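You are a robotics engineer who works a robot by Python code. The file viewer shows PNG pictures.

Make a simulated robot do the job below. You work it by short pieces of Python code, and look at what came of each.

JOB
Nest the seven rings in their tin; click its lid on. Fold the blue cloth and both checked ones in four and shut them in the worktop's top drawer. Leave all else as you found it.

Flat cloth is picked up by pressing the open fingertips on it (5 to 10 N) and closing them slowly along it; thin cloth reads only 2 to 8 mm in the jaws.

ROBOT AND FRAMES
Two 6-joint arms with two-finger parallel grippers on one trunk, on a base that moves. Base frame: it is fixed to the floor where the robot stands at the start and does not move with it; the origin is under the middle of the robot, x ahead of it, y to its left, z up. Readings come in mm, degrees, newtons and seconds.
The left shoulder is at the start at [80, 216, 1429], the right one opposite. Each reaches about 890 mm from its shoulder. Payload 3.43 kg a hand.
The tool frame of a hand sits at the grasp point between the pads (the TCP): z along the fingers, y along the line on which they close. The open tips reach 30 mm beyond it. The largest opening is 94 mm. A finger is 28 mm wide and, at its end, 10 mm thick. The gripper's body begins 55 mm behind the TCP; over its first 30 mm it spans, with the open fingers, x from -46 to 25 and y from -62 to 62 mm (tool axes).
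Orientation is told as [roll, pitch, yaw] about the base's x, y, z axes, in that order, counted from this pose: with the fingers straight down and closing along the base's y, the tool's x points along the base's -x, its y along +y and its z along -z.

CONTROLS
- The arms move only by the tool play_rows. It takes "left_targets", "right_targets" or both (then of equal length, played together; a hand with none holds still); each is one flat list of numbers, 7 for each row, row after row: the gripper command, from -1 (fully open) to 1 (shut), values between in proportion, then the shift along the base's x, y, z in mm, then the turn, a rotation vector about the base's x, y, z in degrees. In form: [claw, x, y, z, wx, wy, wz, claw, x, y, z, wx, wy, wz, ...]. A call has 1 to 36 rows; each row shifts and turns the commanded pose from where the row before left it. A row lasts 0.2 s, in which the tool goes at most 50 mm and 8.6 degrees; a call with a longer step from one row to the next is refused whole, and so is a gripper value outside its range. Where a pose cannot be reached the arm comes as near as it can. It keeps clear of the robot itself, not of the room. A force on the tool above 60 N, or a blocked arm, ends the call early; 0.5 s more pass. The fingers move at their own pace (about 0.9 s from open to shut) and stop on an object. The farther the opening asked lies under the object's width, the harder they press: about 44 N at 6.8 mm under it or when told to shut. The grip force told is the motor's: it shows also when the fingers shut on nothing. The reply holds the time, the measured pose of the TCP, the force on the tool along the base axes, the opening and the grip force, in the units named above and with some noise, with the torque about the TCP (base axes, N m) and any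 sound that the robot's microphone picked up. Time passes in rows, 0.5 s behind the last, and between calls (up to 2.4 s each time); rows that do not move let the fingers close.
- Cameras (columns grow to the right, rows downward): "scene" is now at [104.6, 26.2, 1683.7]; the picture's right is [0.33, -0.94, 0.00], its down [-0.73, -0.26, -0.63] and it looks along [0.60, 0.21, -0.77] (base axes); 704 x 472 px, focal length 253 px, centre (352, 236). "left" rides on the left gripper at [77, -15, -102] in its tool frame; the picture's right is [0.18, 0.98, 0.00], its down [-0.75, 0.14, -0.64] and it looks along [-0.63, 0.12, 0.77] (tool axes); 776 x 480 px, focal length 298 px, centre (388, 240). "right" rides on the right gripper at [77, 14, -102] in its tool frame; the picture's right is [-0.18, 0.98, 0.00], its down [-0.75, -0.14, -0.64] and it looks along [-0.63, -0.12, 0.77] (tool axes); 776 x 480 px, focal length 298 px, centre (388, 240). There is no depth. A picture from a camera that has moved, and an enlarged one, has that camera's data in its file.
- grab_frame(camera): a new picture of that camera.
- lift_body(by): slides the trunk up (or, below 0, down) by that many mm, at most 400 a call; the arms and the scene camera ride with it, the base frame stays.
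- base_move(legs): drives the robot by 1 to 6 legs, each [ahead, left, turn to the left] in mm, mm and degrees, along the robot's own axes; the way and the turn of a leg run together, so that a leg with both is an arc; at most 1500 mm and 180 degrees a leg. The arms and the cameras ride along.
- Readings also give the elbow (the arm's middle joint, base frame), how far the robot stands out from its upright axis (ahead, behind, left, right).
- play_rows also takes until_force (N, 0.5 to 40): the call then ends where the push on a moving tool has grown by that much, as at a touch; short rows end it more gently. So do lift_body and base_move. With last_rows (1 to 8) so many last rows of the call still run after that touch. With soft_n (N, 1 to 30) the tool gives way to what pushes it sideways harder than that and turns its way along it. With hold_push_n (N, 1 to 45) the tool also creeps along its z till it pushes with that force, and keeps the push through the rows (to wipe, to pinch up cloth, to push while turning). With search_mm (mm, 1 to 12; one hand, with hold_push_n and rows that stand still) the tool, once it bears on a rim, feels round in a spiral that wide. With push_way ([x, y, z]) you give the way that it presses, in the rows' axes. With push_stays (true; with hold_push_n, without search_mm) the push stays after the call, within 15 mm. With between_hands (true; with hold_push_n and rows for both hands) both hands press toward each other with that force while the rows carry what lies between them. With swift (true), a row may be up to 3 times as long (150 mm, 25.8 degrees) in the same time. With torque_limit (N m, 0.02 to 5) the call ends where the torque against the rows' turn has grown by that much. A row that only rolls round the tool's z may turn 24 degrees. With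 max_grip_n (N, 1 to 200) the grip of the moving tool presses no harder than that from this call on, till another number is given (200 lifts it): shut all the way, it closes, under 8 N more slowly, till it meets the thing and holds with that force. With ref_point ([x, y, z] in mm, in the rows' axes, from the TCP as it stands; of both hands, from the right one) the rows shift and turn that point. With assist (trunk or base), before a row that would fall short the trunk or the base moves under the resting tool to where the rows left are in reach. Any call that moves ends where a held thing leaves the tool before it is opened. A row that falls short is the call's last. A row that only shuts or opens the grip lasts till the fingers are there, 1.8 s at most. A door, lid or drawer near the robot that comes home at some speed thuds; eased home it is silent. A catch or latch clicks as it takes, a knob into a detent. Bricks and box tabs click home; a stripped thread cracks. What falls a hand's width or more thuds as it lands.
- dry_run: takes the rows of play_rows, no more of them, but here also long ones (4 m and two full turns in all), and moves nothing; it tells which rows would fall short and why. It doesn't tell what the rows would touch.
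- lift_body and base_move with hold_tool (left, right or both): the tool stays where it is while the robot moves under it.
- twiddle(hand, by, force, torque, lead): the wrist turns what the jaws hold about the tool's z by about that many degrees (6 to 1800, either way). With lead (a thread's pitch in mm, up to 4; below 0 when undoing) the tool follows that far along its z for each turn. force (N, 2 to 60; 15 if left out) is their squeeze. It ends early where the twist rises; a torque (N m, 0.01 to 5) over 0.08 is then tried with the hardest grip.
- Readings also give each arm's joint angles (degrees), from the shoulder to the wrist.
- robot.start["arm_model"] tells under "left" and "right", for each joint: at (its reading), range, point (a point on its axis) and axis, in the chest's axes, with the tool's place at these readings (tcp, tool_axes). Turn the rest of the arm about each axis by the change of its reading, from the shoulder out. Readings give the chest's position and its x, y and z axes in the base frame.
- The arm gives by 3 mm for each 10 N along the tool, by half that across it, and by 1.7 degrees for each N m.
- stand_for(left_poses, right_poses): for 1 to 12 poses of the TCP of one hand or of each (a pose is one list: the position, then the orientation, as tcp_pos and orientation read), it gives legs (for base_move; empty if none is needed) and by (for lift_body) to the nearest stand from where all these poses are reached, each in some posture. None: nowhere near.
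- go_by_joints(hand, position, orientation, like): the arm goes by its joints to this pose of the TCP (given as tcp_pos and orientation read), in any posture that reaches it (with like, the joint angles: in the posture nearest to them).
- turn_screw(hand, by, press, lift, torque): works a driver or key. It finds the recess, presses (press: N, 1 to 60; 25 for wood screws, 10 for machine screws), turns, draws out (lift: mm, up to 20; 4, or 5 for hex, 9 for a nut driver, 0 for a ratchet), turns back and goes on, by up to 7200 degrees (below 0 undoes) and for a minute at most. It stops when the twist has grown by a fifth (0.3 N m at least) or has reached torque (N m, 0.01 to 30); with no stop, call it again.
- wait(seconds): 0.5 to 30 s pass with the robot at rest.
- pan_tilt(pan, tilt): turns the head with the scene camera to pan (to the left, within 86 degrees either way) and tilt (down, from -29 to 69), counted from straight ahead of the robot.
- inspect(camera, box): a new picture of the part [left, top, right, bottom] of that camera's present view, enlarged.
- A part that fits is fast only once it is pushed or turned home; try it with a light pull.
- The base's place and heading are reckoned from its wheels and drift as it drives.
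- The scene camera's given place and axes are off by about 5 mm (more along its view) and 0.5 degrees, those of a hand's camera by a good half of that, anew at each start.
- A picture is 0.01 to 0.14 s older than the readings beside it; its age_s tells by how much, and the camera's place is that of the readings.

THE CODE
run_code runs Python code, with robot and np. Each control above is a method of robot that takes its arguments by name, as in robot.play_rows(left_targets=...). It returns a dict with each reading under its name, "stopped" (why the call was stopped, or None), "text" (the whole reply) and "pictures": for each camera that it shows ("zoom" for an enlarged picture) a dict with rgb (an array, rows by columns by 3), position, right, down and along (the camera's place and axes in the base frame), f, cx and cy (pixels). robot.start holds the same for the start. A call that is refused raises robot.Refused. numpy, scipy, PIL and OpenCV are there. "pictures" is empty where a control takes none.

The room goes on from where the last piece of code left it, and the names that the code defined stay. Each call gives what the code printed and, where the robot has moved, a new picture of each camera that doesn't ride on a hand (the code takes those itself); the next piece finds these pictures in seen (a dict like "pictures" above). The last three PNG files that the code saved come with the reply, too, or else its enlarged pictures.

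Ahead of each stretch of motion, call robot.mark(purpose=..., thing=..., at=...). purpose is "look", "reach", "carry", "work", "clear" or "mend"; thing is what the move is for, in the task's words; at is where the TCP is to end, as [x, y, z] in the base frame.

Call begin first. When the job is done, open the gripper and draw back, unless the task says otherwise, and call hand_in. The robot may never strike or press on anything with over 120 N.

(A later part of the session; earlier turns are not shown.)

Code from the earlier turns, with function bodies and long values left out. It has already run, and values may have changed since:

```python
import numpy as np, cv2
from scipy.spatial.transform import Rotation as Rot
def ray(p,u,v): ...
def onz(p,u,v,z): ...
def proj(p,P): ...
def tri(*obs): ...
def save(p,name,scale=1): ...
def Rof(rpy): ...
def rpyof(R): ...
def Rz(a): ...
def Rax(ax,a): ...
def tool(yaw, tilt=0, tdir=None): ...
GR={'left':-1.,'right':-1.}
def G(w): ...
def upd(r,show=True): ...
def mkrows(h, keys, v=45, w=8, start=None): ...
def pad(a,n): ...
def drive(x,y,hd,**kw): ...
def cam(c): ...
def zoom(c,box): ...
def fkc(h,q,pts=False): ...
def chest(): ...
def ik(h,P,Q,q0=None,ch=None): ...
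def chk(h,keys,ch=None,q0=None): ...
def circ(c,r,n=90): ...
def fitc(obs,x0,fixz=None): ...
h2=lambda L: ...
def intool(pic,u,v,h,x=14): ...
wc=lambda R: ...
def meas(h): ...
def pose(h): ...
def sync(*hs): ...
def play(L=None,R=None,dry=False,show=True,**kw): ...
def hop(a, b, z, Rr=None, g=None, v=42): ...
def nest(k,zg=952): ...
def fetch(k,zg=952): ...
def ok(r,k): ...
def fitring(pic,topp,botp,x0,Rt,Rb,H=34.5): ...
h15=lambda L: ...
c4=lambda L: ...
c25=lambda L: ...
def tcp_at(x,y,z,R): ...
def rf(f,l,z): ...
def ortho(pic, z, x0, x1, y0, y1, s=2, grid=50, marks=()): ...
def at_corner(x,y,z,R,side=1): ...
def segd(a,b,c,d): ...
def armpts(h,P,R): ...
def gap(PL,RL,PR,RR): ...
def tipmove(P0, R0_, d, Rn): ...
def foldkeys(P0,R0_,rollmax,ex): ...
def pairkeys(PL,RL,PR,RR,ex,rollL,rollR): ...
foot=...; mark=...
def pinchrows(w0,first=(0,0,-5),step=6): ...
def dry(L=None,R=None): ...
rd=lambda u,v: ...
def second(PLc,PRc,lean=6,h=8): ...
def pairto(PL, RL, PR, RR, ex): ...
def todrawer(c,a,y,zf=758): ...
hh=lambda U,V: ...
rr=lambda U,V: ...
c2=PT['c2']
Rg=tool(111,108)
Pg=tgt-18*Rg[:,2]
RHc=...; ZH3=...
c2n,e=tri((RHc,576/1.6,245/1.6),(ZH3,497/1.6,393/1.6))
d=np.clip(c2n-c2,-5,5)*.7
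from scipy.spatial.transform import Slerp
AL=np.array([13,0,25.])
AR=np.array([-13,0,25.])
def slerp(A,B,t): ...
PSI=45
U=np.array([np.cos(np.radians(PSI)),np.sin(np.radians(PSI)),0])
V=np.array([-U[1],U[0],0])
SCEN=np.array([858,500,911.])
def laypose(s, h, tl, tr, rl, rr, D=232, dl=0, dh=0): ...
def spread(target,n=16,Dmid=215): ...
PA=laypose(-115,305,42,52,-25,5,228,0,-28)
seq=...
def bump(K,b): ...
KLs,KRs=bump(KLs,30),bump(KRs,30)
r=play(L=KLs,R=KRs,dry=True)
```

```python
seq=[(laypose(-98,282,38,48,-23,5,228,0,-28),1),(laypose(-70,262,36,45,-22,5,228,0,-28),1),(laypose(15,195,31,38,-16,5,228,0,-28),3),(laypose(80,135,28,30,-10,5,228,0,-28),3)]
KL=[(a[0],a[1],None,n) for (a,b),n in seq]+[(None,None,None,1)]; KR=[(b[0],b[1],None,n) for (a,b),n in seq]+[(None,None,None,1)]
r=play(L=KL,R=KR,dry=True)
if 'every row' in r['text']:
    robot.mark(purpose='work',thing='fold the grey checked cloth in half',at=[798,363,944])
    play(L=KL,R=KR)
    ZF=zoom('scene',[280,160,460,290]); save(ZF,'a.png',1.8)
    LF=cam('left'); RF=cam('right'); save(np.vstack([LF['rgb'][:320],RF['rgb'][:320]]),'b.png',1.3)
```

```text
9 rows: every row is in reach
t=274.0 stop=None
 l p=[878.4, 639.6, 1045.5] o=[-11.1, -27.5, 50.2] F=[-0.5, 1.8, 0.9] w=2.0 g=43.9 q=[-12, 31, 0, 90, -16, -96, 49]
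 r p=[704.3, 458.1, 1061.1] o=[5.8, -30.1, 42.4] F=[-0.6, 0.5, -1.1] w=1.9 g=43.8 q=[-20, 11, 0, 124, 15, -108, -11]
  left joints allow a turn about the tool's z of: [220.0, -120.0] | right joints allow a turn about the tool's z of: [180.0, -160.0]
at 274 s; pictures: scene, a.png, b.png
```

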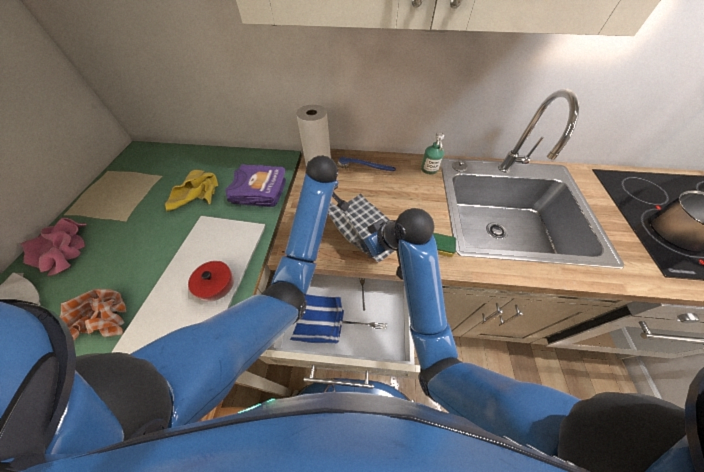

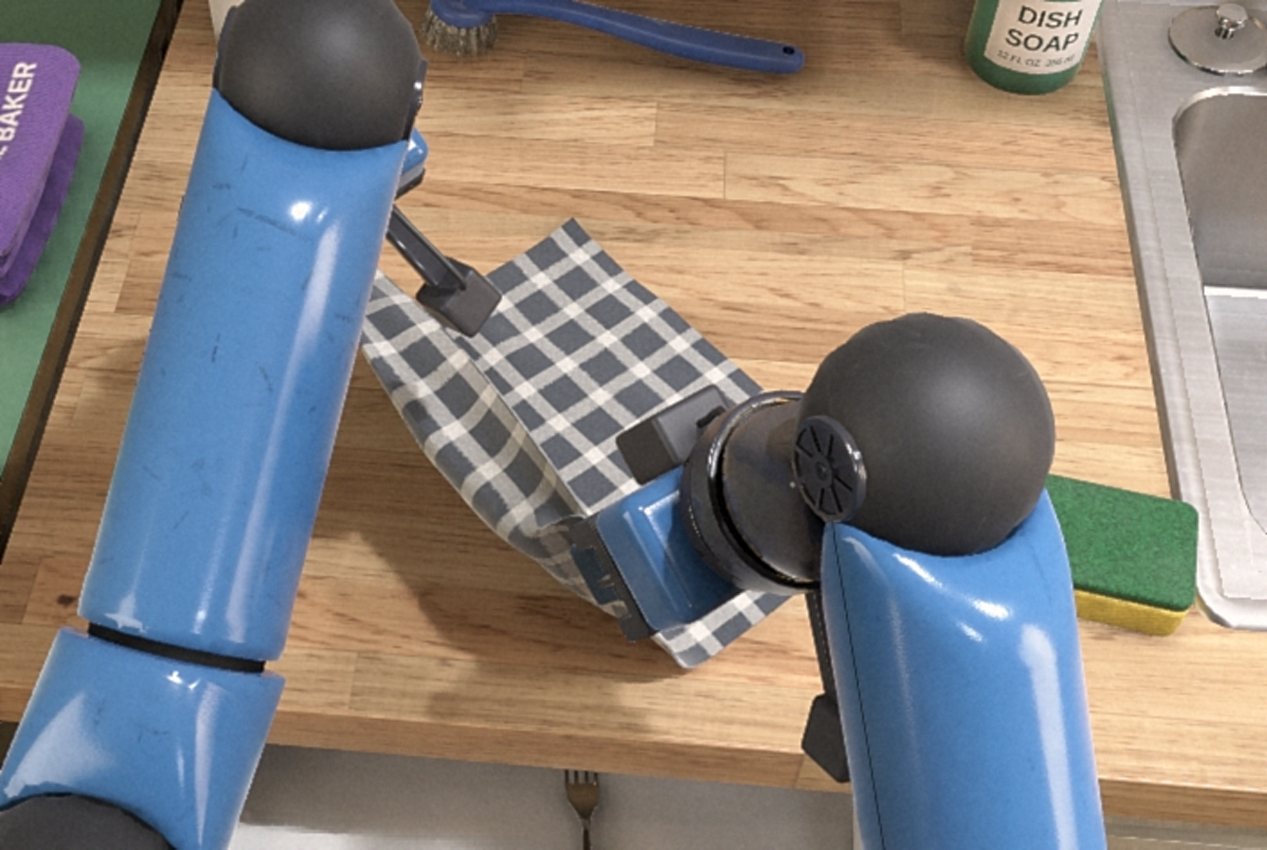

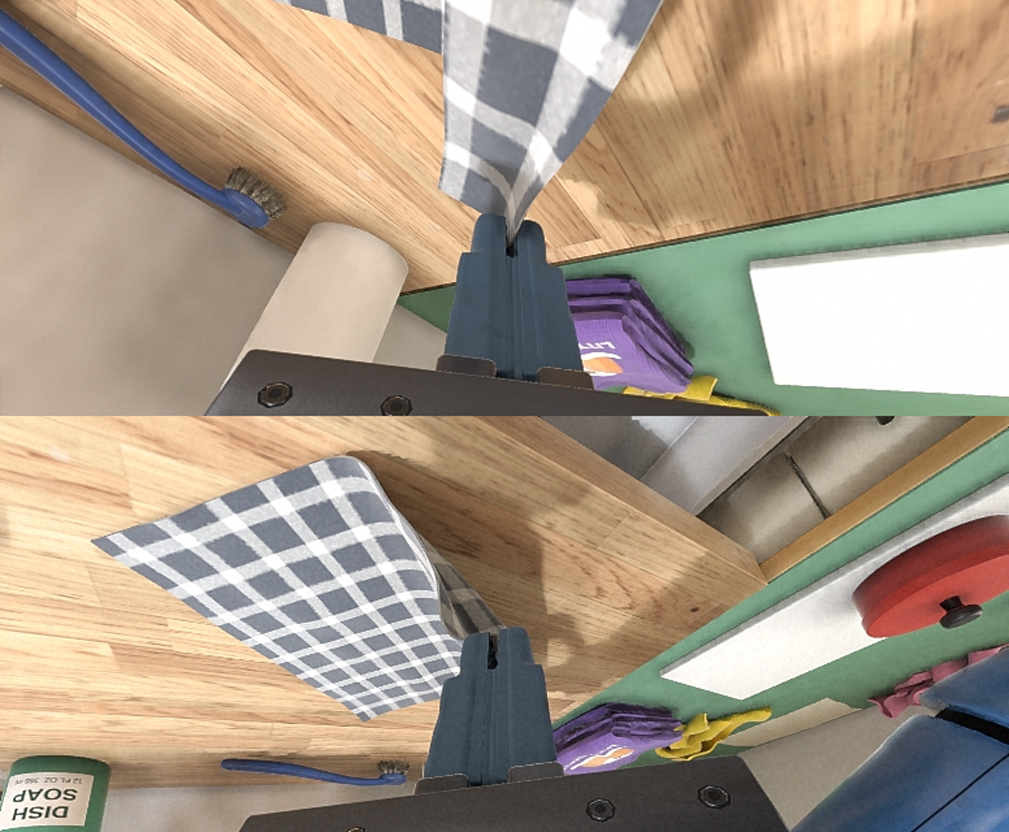

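```python
cf=onz(ZF,572/1.8,218/1.8,910); cf2=onz(RF,362/1.3,305/1.3,910); cn=onz(RF,91/1.3,125/1.3,910)
print(cf,cf2,cn,np.linalg.norm(cf2-cn),tri((ZF,572/1.8,218/1.8),(RF,362/1.3,305/1.3)))
for n,X in(('cf',cf),('cf2',cf2),('cn',cn)): print(n,(X-SCEN)@U,(X-SCEN)@V)
Rgr=Rof([-179.9,-72.3,-69.9]); c2t=Rgr.T@(c2n-np.array([806.5,538.2,1099.0])); print('c2 in tool',c2t)
for tl in (20,25,30):
    RR=tool(PSI,tl); print(tl,(RR@(c2t-AR))@U,(RR@(c2t-np.array([0,0,30])))[2])
print('near spine',[(onz(RF,u/1.3,(v-416)/1.3,912)-SCEN)@np.array([U,V]).T for u,v in [(340,455),(215,500)]])
```

```text
[1032.03090807  524.23556929  910.        ] [1038.83034239  523.84922614  910.        ] [847.70451584 324.2817346  910.        ] 276.32637451545946 (array([1030.18110411,  522.57493352,  913.19729305]), [array([ 1.3, -0.7]), array([ 1. , -0.5])])
cf 140.19557062863234 -105.92129984291272
cf2 144.73031087582507 -111.00241181390261
cn -131.53158370776956 -116.97157037611382
c2 in tool [ 10.55331211 -11.17638019   0.2803722 ]
20 -30.5874842272559 24.317869619989928
25 -31.793516307191993 22.47510768772865
30 -32.757580530580334 20.461296615122688
near spine [array([-138.1910404 ,   26.32993805]), array([-134.77601286,  -42.32600352])]
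at 274 s; pictures: none, as the robot has not moved
```

```python
def lp2(uL,sL,hL,tl,rl,uR,sR,hR,tr,rr):
    RL=Rax(U,rl)@tool(PSI,tl); RR=Rax(U,rr)@tool(PSI,tr)
    return (SCEN+U*uL+V*sL+[0,0,hL]-RL@AL,RL),(SCEN+U*uR+V*sR+[0,0,hR]-RR@AR,RR)
seq=[(lp2(117,48,86,28,-11,-110,40,112,28,6),2),(lp2(120,-5,70,28,-13,-105,-20,95,27,8),2),(lp2(122,-42,42,28,-15,-103,-62,58,25,10),2),(lp2(123,-61,18,28,-15,-102,-85,27,25,10),2)]
KL=[(a[0],a[1],None,n) for (a,b),n in seq]+[(None,None,None,1)]; KR=[(b[0],b[1],None,n) for (a,b),n in seq]+[(None,None,None,1)]
r=play(L=KL,R=KR,dry=True)
if 'every row' in r['text']:
    play(L=KL,R=KR)
    ZF=zoom('scene',[300,170,440,280]); save(ZF,'a.png',1.8)
    LF=cam('left'); RF=cam('right'); save(np.vstack([LF['rgb'][:320],RF['rgb'][:320]]),'b.png',1.5)
```

```text
9 rows: every row is in reach
t=276.3 stop=None
 l p=[982.3, 549.0, 956.7] o=[-16.9, -27.3, 52.7] F=[-1.8, 0.4, 1.1] w=2.0 g=43.8 q=[-18, 49, 0, 40, -18, -63, 66]
 r p=[832.0, 349.9, 955.6] o=[11.0, -24.6, 40.5] F=[0.2, 1.6, -0.4] w=1.9 g=44.1 q=[0, 21, 0, 90, 23, -96, -32]
  left joints allow a turn about the tool's z of: [230.0, -100.0] | right joints allow a turn about the tool's z of: [200.0, -140.0]
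at 276 s; pictures: scene, a.png, b.png
```

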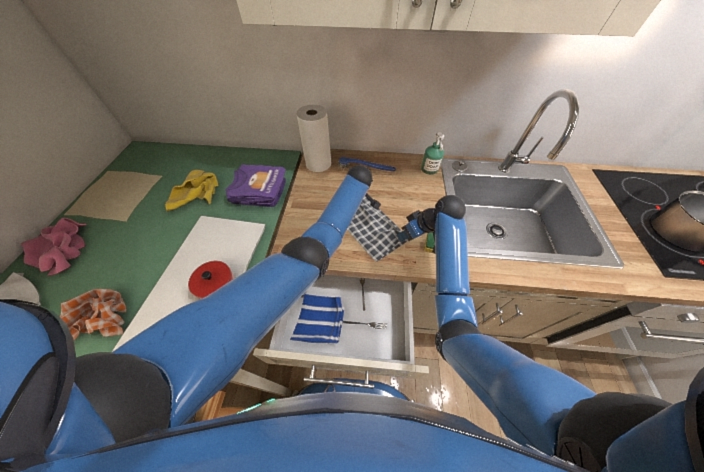

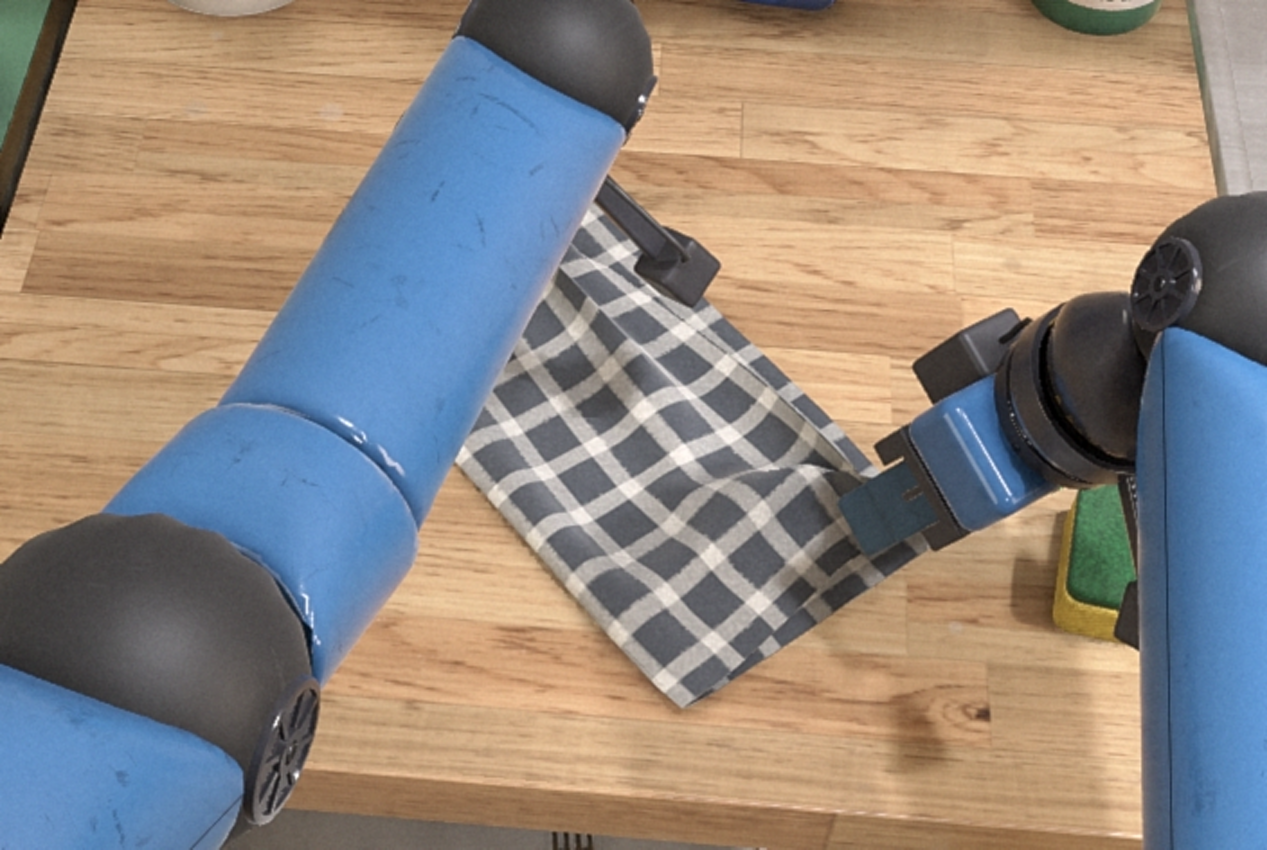

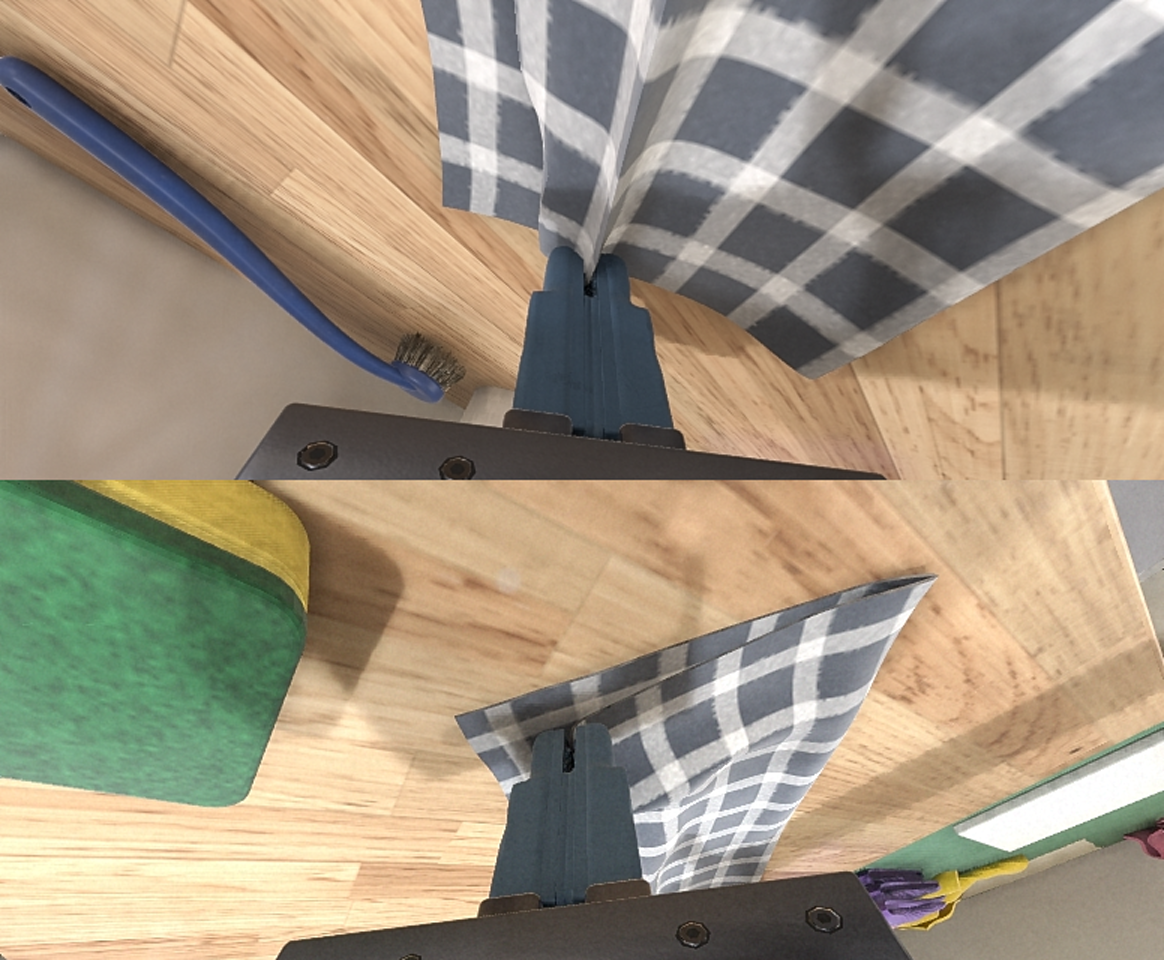

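```python
pl,Rl_=pose('left'); pr,Rr_=pose('right'); d=-6*U
KL=[(pl+d-3*V,None,None,1),(None,None,None,1),(None,None,G(46),3),(pl+d-8*V+[0,0,35],None,None,1),(pl+[-70,90,110],tool(10,22,10),G(50),4)]
KR=[(pr+d,None,None,1),(None,None,None,1),(pr+d+[0,0,3],None,G(52),3),(pr+d-5*V+[0,0,35],None,None,1),(pr+[0,-50,95],tool(72,22,40),G(50),4)]
r=play(L=KL,R=KR,dry=True)
if 'every row' in r['text']:
    robot.mark(purpose='clear',thing='grey checked cloth, folded once',at=KR[-1][0].tolist())
    play(L=KL,R=KR)
    ZF=zoom('scene',[300,170,440,280]); save(ZF,'a.png',1.8)
    save(ortho(ZF,912,680,1100,280,700,2.2),'b.png')
    LF=cam('left'); RF=cam('right'); save(np.vstack([LF['rgb'][:320],RF['rgb'][:320]]),'c.png',1.3)
```

```text
10 rows: every row is in reach
Traceback (most recent call last):
  File "code101", line 8, in <module>
    play(L=KL,R=KR)
    ~~~~^^^^^^^^^^^
  File "code17", line 19, in play
    r=robot.play_rows(**{h+'_targets':x[i:i+36].ravel().tolist() for h,x in a.items()},**kw)
Refused: row 7 steps farther than a row can; nothing moved
at 276 s; pictures: scene
```

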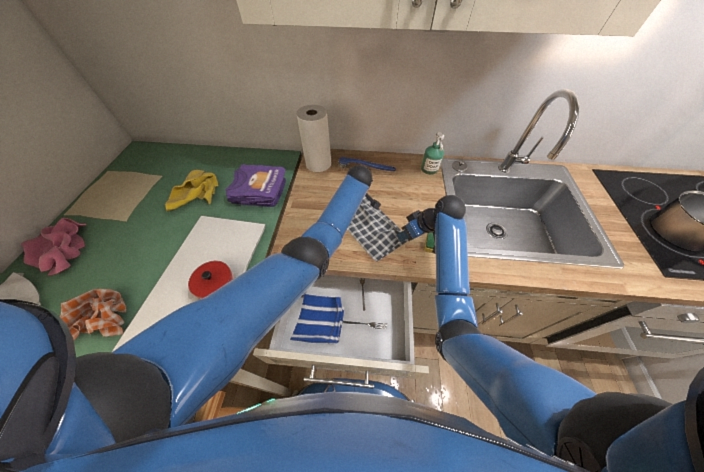

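```python
def mkrows(h,keys,v=45,w=8,start=None):
    p,R=pose(h) if start is None else start; g=GR[h]; rows=[]
    for k in keys:
        k=list(k)+[None]*(4-len(k))
        P=p if k[0] is None else np.array(k[0],float); Q=R if k[1] is None else k[1]; g2=g if k[2] is None else k[2]
        rv=np.degrees(Rot.from_matrix(Q@R.T).as_rotvec())
        n=k[3] or max(1,int(np.ceil(max(np.linalg.norm(P-p)/v,np.linalg.norm(rv)/w)-1e-6)))
        m=int(np.ceil(max(np.linalg.norm(P-p)/49.5,np.linalg.norm(rv)/8.5)))
        if m>n and v<1e3: print('rows raised',h,n,'->',m); n=m
        for i in range(n): rows.append([g2,*((P-p)/n),*(rv/n)])
        p,R,g=P,Q,g2
    return np.array(rows)
def dry(L=None,R=None):
    a={h:mkrows(h,[(k[0],k[1] if len(k)>1 else None,None,1) for k in K],v=1e4) for h,K in(('left',L),('right',R)) if K is not None}
    n=max(len(x) for x in a.values())
    print(robot.dry_run(**{h+'_targets':pad(x,n).ravel().tolist() for h,x in a.items()})['text'])
KL[-1]=(pl+[-110,110,100],tool(0,22,0),G(50),7); KR[-1]=(pr+[20,-45,90],tool(92,20,30),G(50),7)
r=play(L=KL,R=KR,dry=True)
if 'every row' in r['text']:
    play(L=KL,R=KR)
    ZF=zoom('scene',[300,170,440,280]); save(ZF,'a.png',1.8)
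    save(ortho(ZF,912,680,1100,280,700,2.2),'b.png')
    LF=cam('left'); RF=cam('right'); save(np.vstack([LF['rgb'][:320],RF['rgb'][:320]]),'c.png',1.3)
```

```text
13 rows: every row is in reach
t=279.4 stop=None
 l p=[873.0, 658.6, 1056.5] o=[0.0, -22.0, -0.2] F=[-0.6, -0.7, 1.7] w=49.6 g=0.0 q=[-4, 33, 0, 91, 0, -102, -1]
 r p=[853.0, 305.0, 1045.4] o=[-17.4, -9.3, 93.6] F=[-0.5, 0.7, 0.2] w=49.5 g=0.0 q=[0, 27, 0, 100, 9, -109, -82]
  left joints allow a turn about the tool's z of: [170.0, -170.0] | right joints allow a turn about the tool's z of: [250.0, -90.0]
at 279 s; pictures: scene, a.png, b.png, c.png
```

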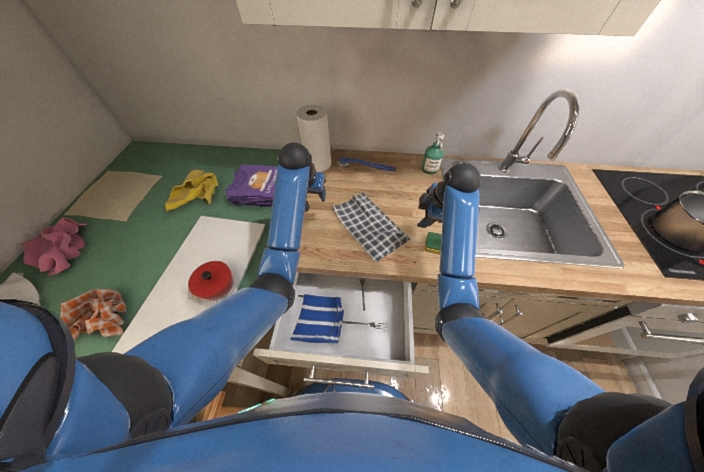

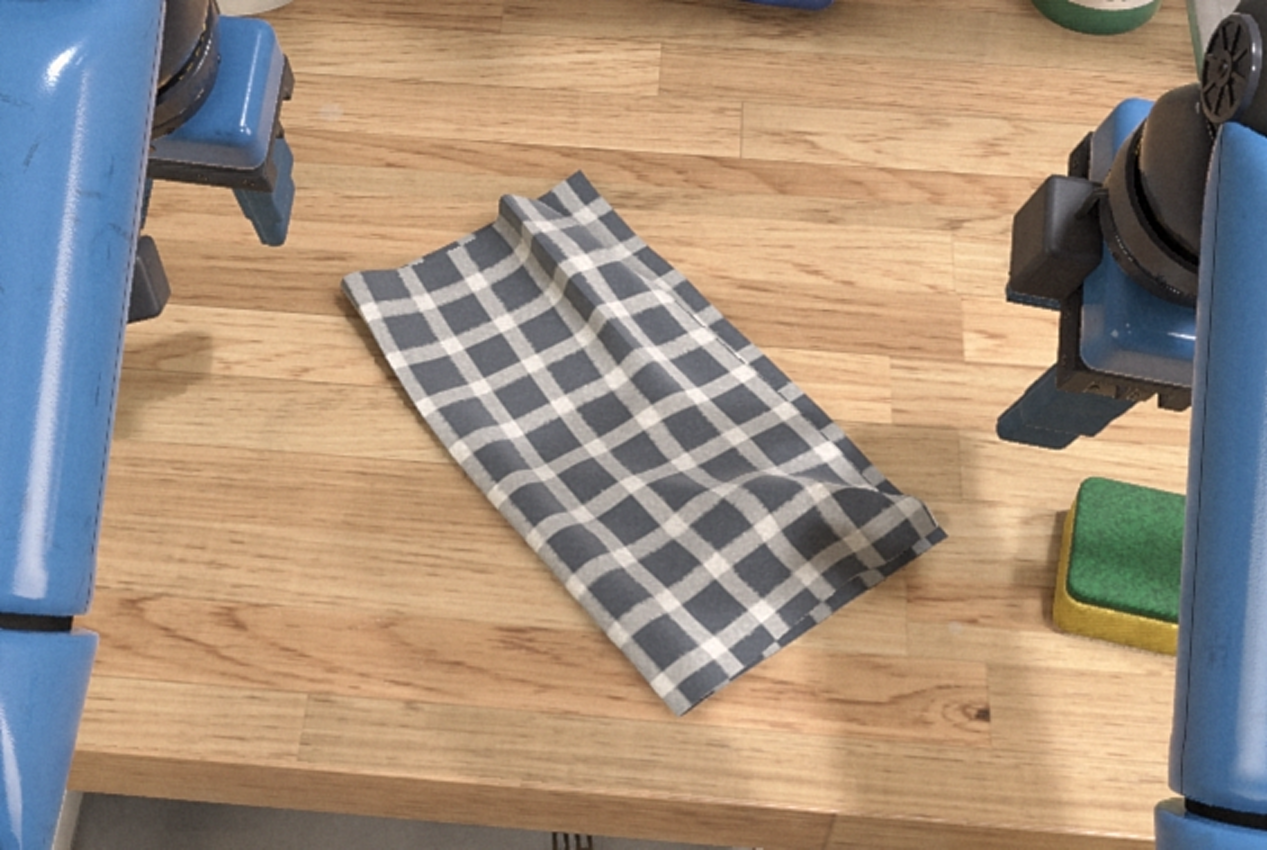

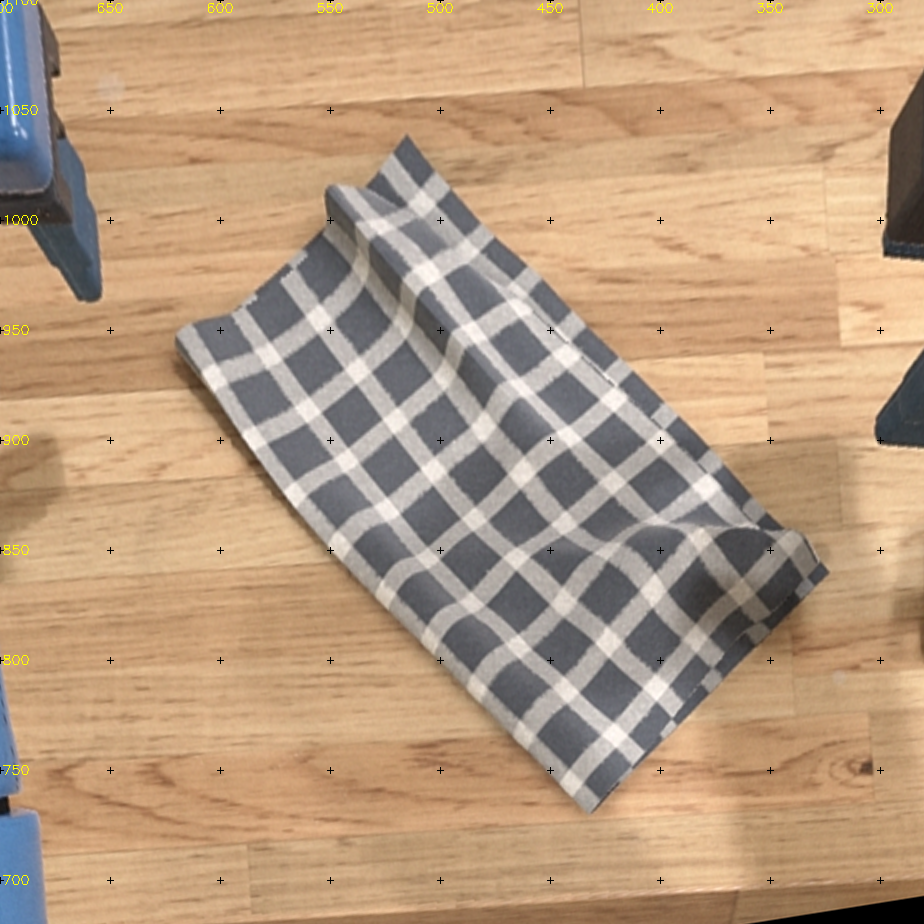

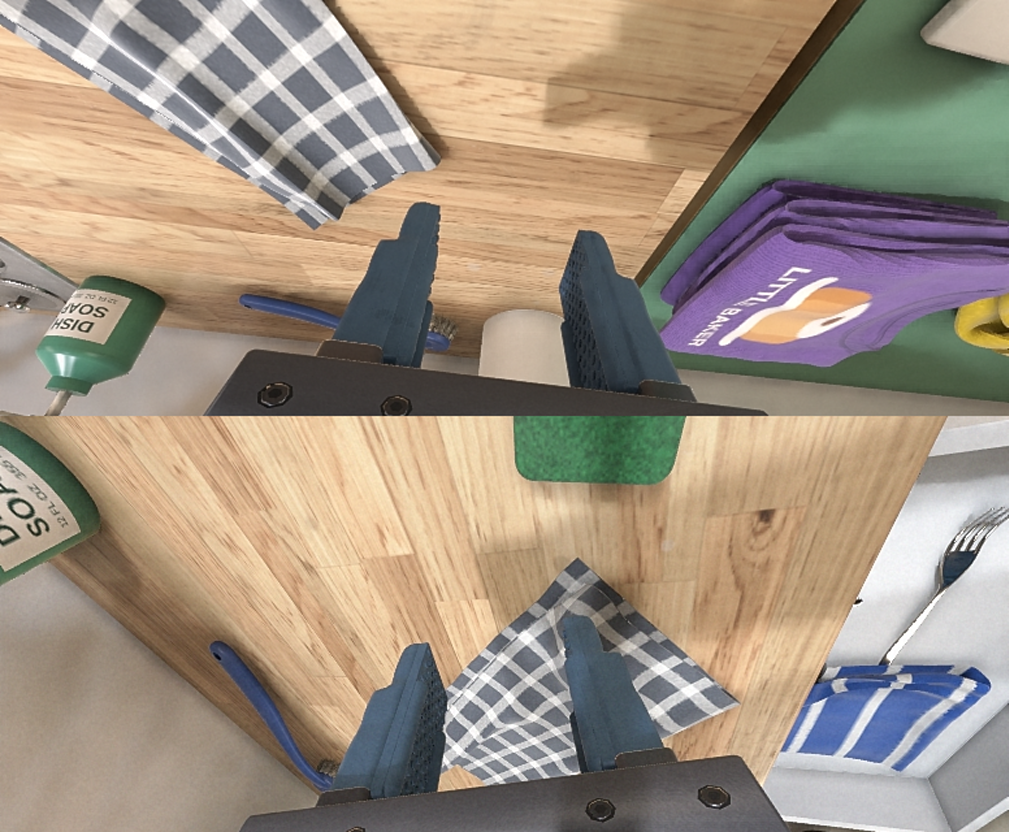

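```python
def second2(PLc,PRc,ll,lr,h):
    u=(np.array(PLc)-np.array(PRc)); a=np.degrees(np.arctan2(u[1],u[0]))-90
    RL=tool(a-90,ll); RR=tool(a+90,lr)
    return np.r_[PLc,911.5+h+13*abs(np.sin(np.radians(ll)))]-30*RL[:,2],RL,np.r_[PRc,911.5+h+13*abs(np.sin(np.radians(lr)))]-30*RR[:,2],RR,a
def todrawer2(c,a,y,zf=758,L=118):
    dx=-(y-600)*.073
    return [([c[0],c[1],928],a,0,1),([c[0]-3,c[1],975],a-2,4,2),([c[0]-15,c[1],1035],a-8,12,2),([c[0]-50,c[1]+(y-c[1])*.25,1050],a-18,21,2),([730+dx,c[1]+(y-c[1])*.8,1048],8,29,3),([665+dx,y+3,1030],4.2,29,2),([652+dx,y+4,975],4.2,24,2),([650+dx,y+4,zf+L+22],4.2,20,2),
       ([628+dx,y+2,zf+L-2],4.2,17,1),([575+dx,y-1,zf+78],4.2,9,2),([537+dx,y-4,zf+42],4.2,3,2),([517+dx,y-5,zf+17],4.2,0,2)]
for ll,lr in((12,0),(16,0),(10,3)):
    PL,RL,PR,RR,a=second2([846.5,521],[922,437],ll,lr,6)
    KL=[(PL+[-5,35,55],tool(a-80,16,a-60),None,5),(PL+[-2,4,20],RL,None,2),(PL,RL,None,2)]
    KR=[(PR+[-25,-45,60],tool(a+80,8,a+10),None,5),(PR+[-3,-4,20],RR,None,2),(PR,RR,None,2)]
    KLd,KRd=pairto(PL,RL,PR,RR,todrawer2((PL+PR+30*RL[:,2]+30*RR[:,2])/2,a,415))
    print(ll,lr,gap(PL,RL,PR,RR),gap(PL-[0,0,9],RL,PR-[0,0,9],RR)); dry(L=KL+[(PL-[0,0,9],RL)]+KLd,R=KR+[(PR-[0,0,9],RR)]+KRd)
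```

```text
12 0 (119, np.float64(0.0), 18, np.float64(0.0), 25) (119, np.float64(0.0), 20, np.float64(0.0), 19)
every row is in reach
16 0 (121, np.float64(0.0), 21, np.float64(0.0), 25) (121, np.float64(0.0), 22, np.float64(0.0), 19)
every row is in reach
10 3 (120, np.float64(0.0), 18, np.float64(0.0), 16) (119, np.float64(0.0), 19, np.float64(1.6), 10)
right hand would fall short: row 4 (row 4: the arm is stretched; short by 5.0 mm and 0.0 degrees; another posture of the arm reaches the last pose; with assist the robot looks for a place from which the rows are in reach)
at 279 s; pictures: scene
```

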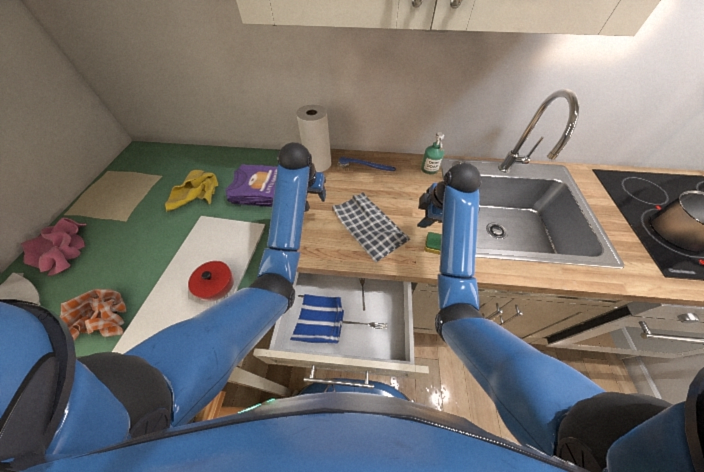

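```python
PL,RL,PR,RR,a=second2([846.5,521],[922,437],10,0,7)
KL=[(PL+[-5,35,55],tool(a-80,16,a-60),None,5),(PL+[-2,4,20],RL,None,2),(PL,RL,None,2)]
KR=[(PR+[-25,-45,60],tool(a+80,8,a+10),None,5),(PR+[-3,-4,20],RR,None,2),(PR,RR,None,2)]
robot.mark(purpose='reach',thing='grey checked cloth, second fold',at=PL.tolist())
play(L=KL,R=KR)
LC=cam('left'); RC=cam('right')
save(np.vstack([mark(LC,foot('left',912))[:420],mark(RC,foot('right',912))[:420]]),'a.png')
```

```text
t=281.7 stop=None
 l p=[843.3, 524.7, 950.1] o=[-0.1, -10.1, -48.3] F=[-1.3, 1.2, 2.4] w=49.6 g=0.0 q=[-16, 33, 0, 72, 6, -98, -36]
 r p=[922.2, 436.9, 948.9] o=[0.2, 0.0, 132.1] F=[0.8, 1.0, -0.2] w=49.5 g=0.0 q=[-14, 57, 0, 27, 0, -85, -113]
  left joints allow a turn about the tool's z of: [130.0, -200.0] | right joints allow a turn about the tool's z of: [280.0, -60.0]
at 282 s; pictures: scene, a.png
```

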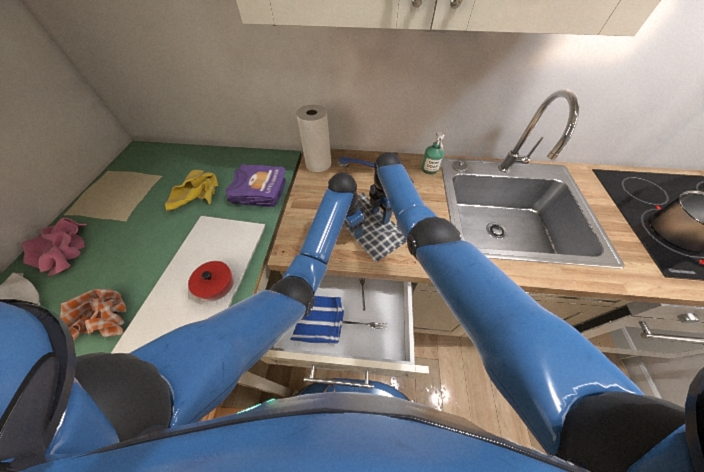

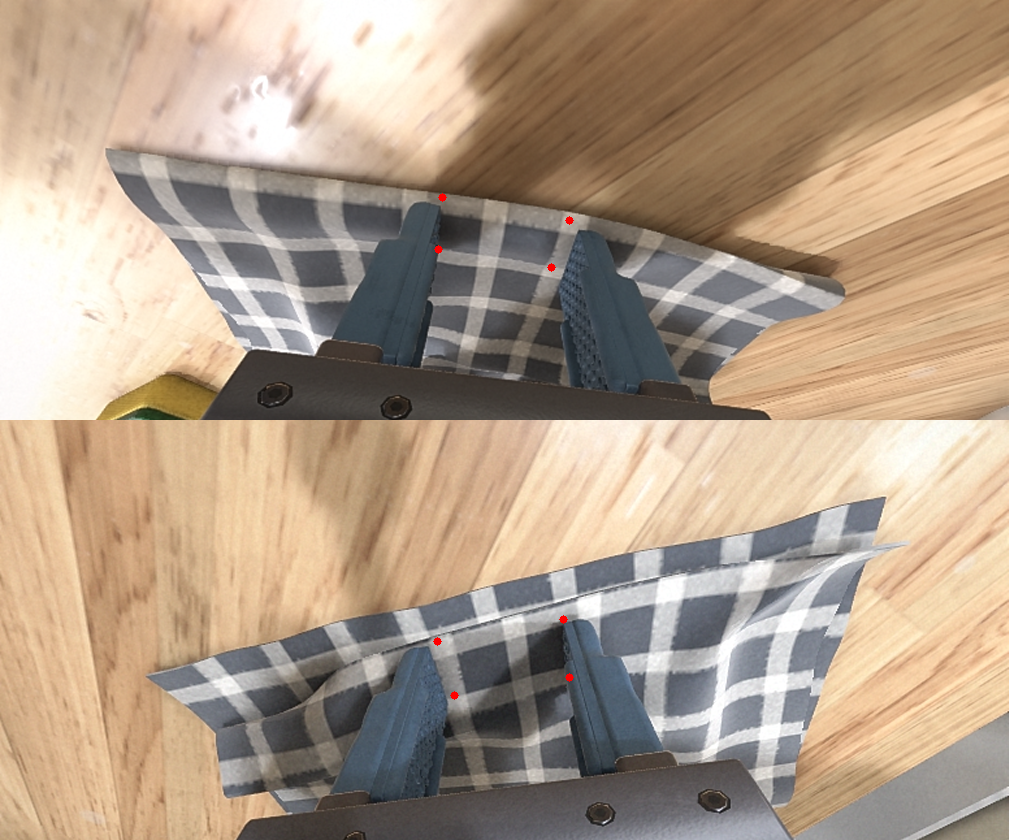

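```python
Ua=np.array([np.cos(np.radians(a)),np.sin(np.radians(a)),0]); Va=np.array([-Ua[1],Ua[0],0])
mL=(onz(LC,107/1.3,150/1.3,913)+onz(LC,843/1.3,297/1.3,918))/2; mR=(onz(RC,146/1.3,256/1.3,910)+onz(RC,885/1.3,77/1.3,910))/2
dl=(mL-meas('left')[0])@Ua; dr=(mR-meas('right')[0])@Ua; print(dl,dr)
dl,dr=np.clip([dl,dr],-5,5)
def pinchrows(w0,first=(0,0,-5),step=5,still=6):
    rows=[[G(w0),*first,0,0,0]]+[[G(w0),0,0,0,0,0,0]]*still
    for w in np.arange(w0-step,13,-step): rows.append([G(w),0,0,0,0,0,0])
    rows+=[[1,0,0,0,0,0,0]]*3
    return np.array(rows,float)
robot.mark(purpose='work',thing='pinch up the grey cloth, second fold',at=(PL-[0,0,7]).tolist())
r=play(L=pinchrows(50,Ua*dl-Va*3+[0,0,-7]),R=pinchrows(50,Ua*dr+[0,0,-7]),hold_push_n=10,push_way=[0,0,-1])
save(np.vstack([cam('left')['rgb'][:320],cam('right')['rgb'][:320]]),'b.png',1.5)
```

```text
5.808026954088483 11.10117541633644
t=282.4 stop=None
 l p=[848.1, 525.6, 943.9] o=[0.1, -10.3, -48.3] F=[-2.2, 0.0, 4.0] w=49.6 g=0.1 q=[-16, 34, 0, 70, 6, -96, -37]
 r p=[923.8, 438.9, 943.0] o=[0.0, 0.1, 132.1] F=[1.5, 0.4, 5.4] w=49.5 g=0.1 q=[-15, 61, 0, 18, 0, -80, -112]
  right hand out of reach, approached as far as the arm can: row 1 (row 1: the arm is stretched; short by 2.0 mm and 0.0 degrees) | left joints allow a turn about the tool's z of: [130.0, -200.0] | right joints allow a turn about the tool's z of: [280.0, -60.0]
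at 282 s; pictures: scene, b.png
```

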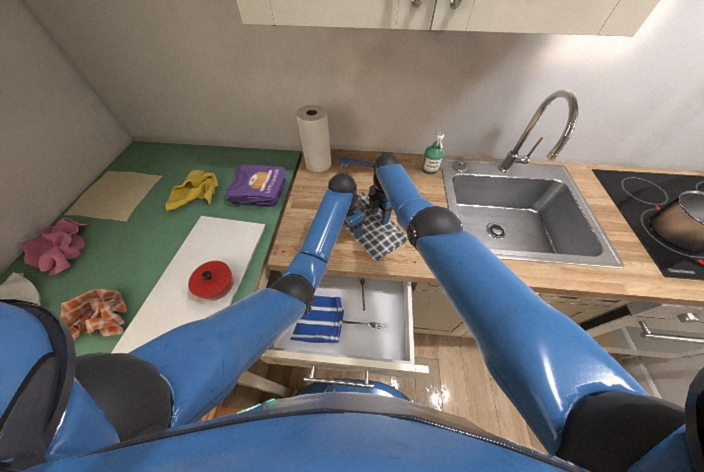

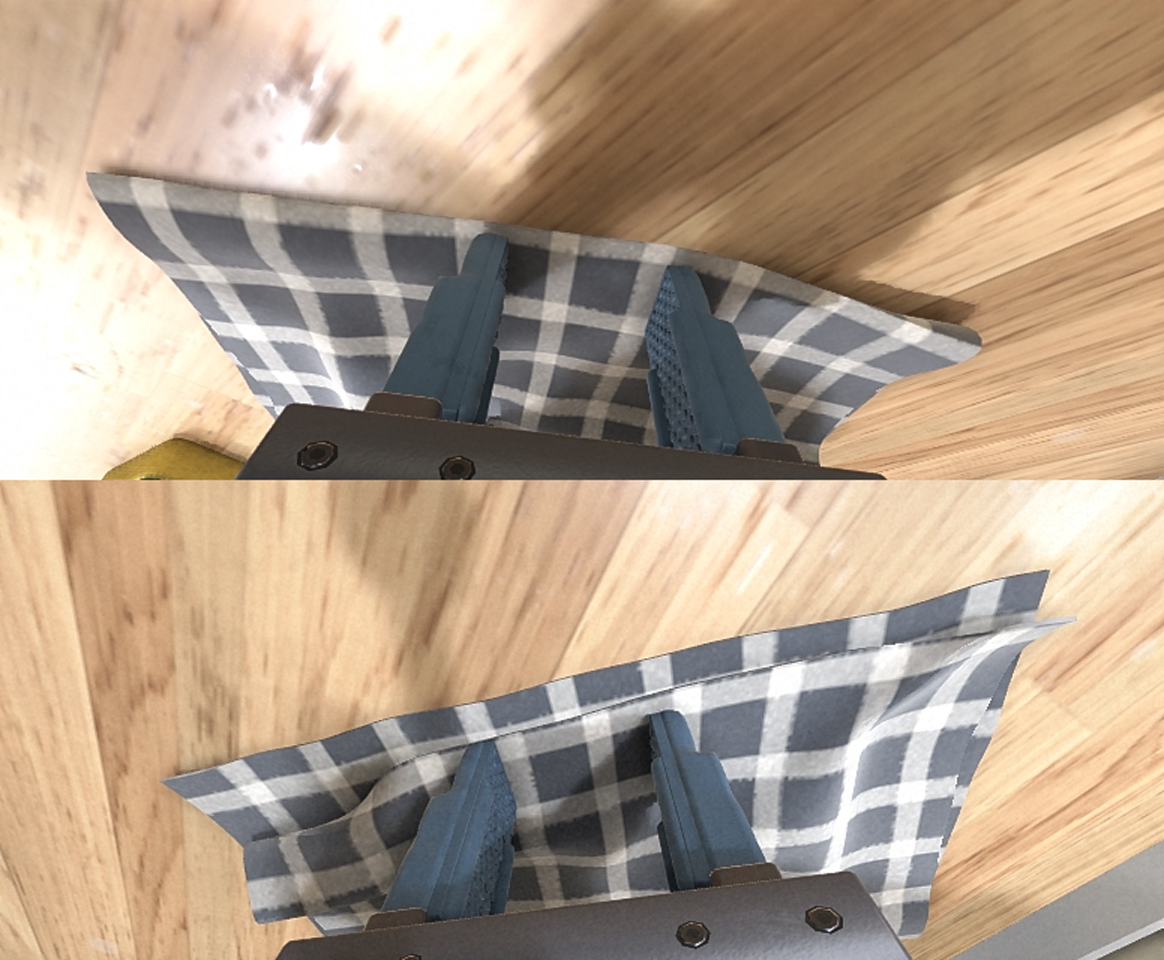

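```python
upd(robot.lift_body(by=-25,hold_tool='both')); sync()
r=play(L=pinchrows(50,[0,0,-1],still=4),R=pinchrows(50,[0,0,-1],still=4),hold_push_n=10,push_way=[0,0,-1])
save(np.vstack([cam('left')['rgb'][:320],cam('right')['rgb'][:320]]),'b.png',1.5)
save(zoom('scene',[320,180,430,280]),'c.png',1.3)
```

```text
t=284.4 stop=None
 l p=[847.9, 525.6, 943.9] o=[0.1, -10.2, -48.3] F=[-1.2, -0.1, 3.2] w=49.6 g=0.0 q=[-16, 35, 0, 73, 6, -100, -36]
 r p=[924.8, 439.5, 943.0] o=[0.1, 0.1, 132.1] F=[-0.1, 0.6, 5.2] w=49.5 g=0.0 q=[-15, 58, 0, 29, 0, -87, -112]
t=295.4 stop=None
 l p=[847.1, 525.2, 943.8] o=[0.2, -10.4, -48.3] F=[0.2, 0.9, 10.0] w=6.3 g=5.6 q=[-16, 35, 0, 73, 6, -99, -36]
 r p=[924.7, 439.9, 942.7] o=[0.2, 0.3, 132.3] F=[0.1, 0.8, 9.6] w=6.0 g=4.4 q=[-15, 59, 0, 27, 0, -86, -112]
  left joints allow a turn about the tool's z of: [130.0, -200.0] | right joints allow a turn about the tool's z of: [280.0, -60.0]
at 295 s; pictures: scene, b.png, c.png
```

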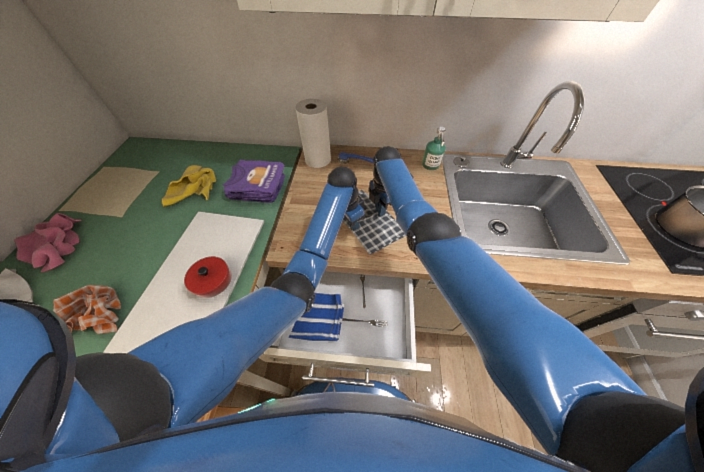

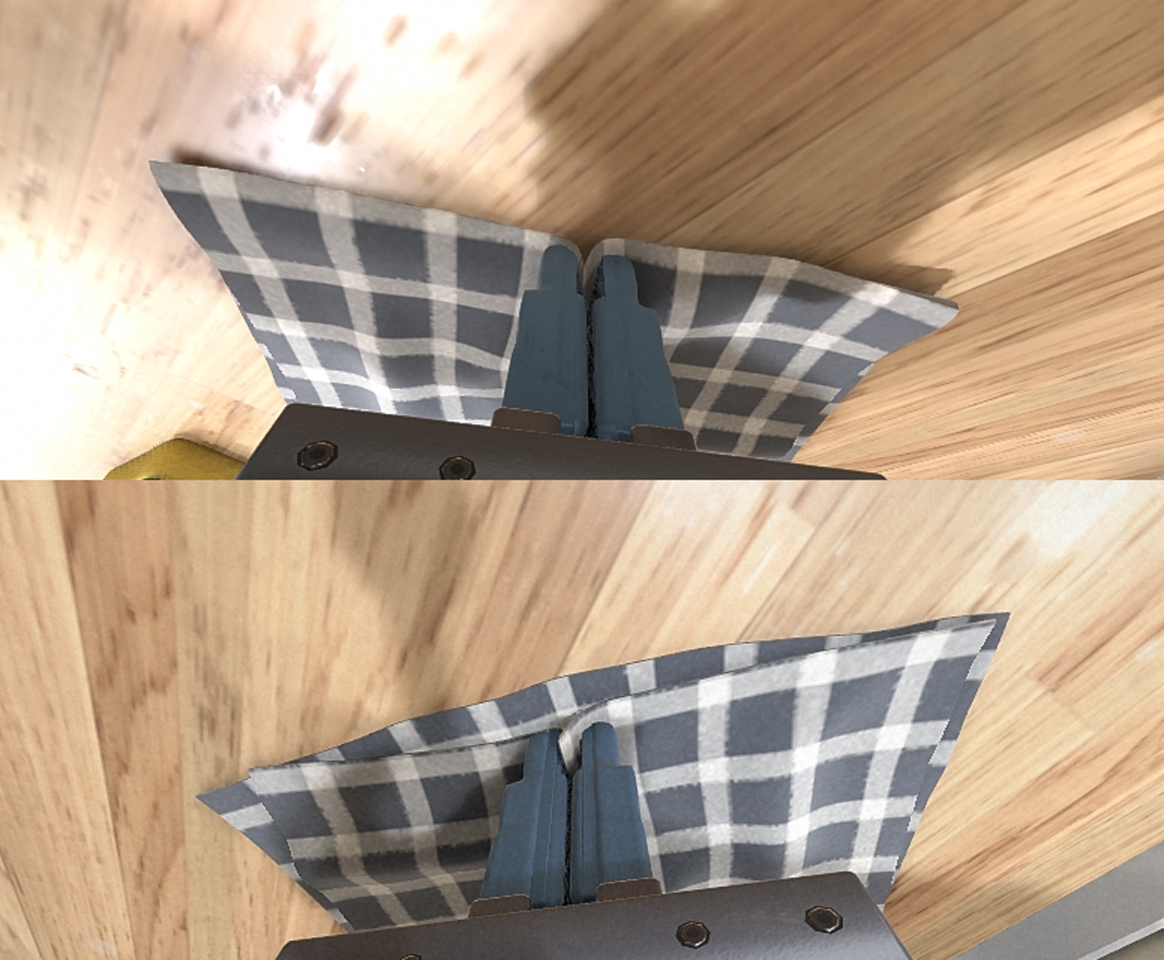

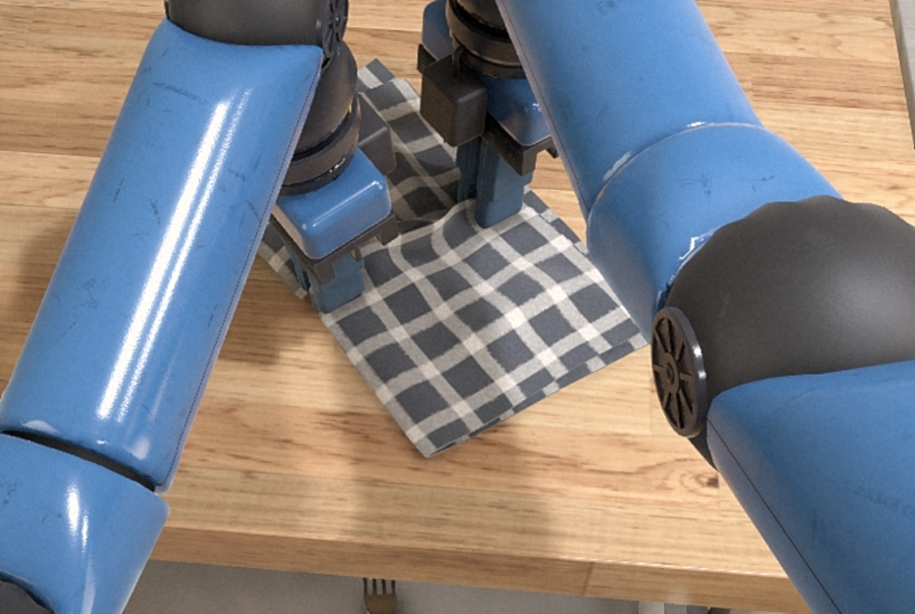

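```python
import inspect as _insp
sync(); PL,RL=meas('left'); PR,RR=meas('right'); print(PL,PR,a)
KLd,KRd=pairto(PL,RL,PR,RR,todrawer2((PL+PR+30*RL[:,2]+30*RR[:,2])/2,a,415))
dry(KLd,KRd)
for kl,kr in zip(KLd,KRd): print(np.round(kl[0]),np.round(kr[0]),gap(kl[0],kl[1],kr[0],kr[1]))
s=cam('scene'); save(s,'s.png',1.6)
save(cam('left'),'l.png'); save(cam('right'),'r.png')
```

```text
[847.1 525.2 943.8] [924.7 439.9 942.7] 41.94950550585861
every row is in reach
[847. 525. 958.] [925. 440. 957.] (115, np.float64(0.0), 14, np.float64(0.0), 25)
[ 844.  525. 1005.] [ 919.  437. 1004.] (115, np.float64(0.0), 8, np.float64(0.0), 14)
[ 834.  527. 1065.] [ 898.  432. 1064.] (115, np.float64(0.0), 2, np.float64(0.0), 6)
[ 803.  515. 1078.] [ 851.  410. 1077.] (115, np.float64(0.0), 2, np.float64(0.0), 3)
[ 720.  486. 1074.] [ 737.  372. 1074.] (115, np.float64(0.0), 4, np.float64(0.5), 0)
[ 659.  477. 1056.] [ 668.  362. 1056.] (115, np.float64(0.0), 4, np.float64(2.5), 0)
[ 649.  478. 1003.] [ 658.  363. 1002.] (115, np.float64(0.0), 9, np.float64(0.0), 4)
[649. 479. 926.] [658. 364. 925.] (115, np.float64(0.0), 19, np.float64(0.0), 14)
[628. 477. 903.] [637. 362. 902.] (115, np.float64(0.0), 20, np.float64(0.0), 15)
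[579. 474. 866.] [588. 359. 865.] (115, np.float64(0.0), 19, np.float64(0.0), 14)
[544. 471. 830.] [553. 356. 829.] (115, np.float64(0.0), 21, np.float64(0.0), 15)
[526. 470. 805.] [535. 355. 804.] (115, np.float64(0.0), 23, np.float64(0.0), 17)
at 295 s; pictures: scene, s.png, l.png, r.png
```

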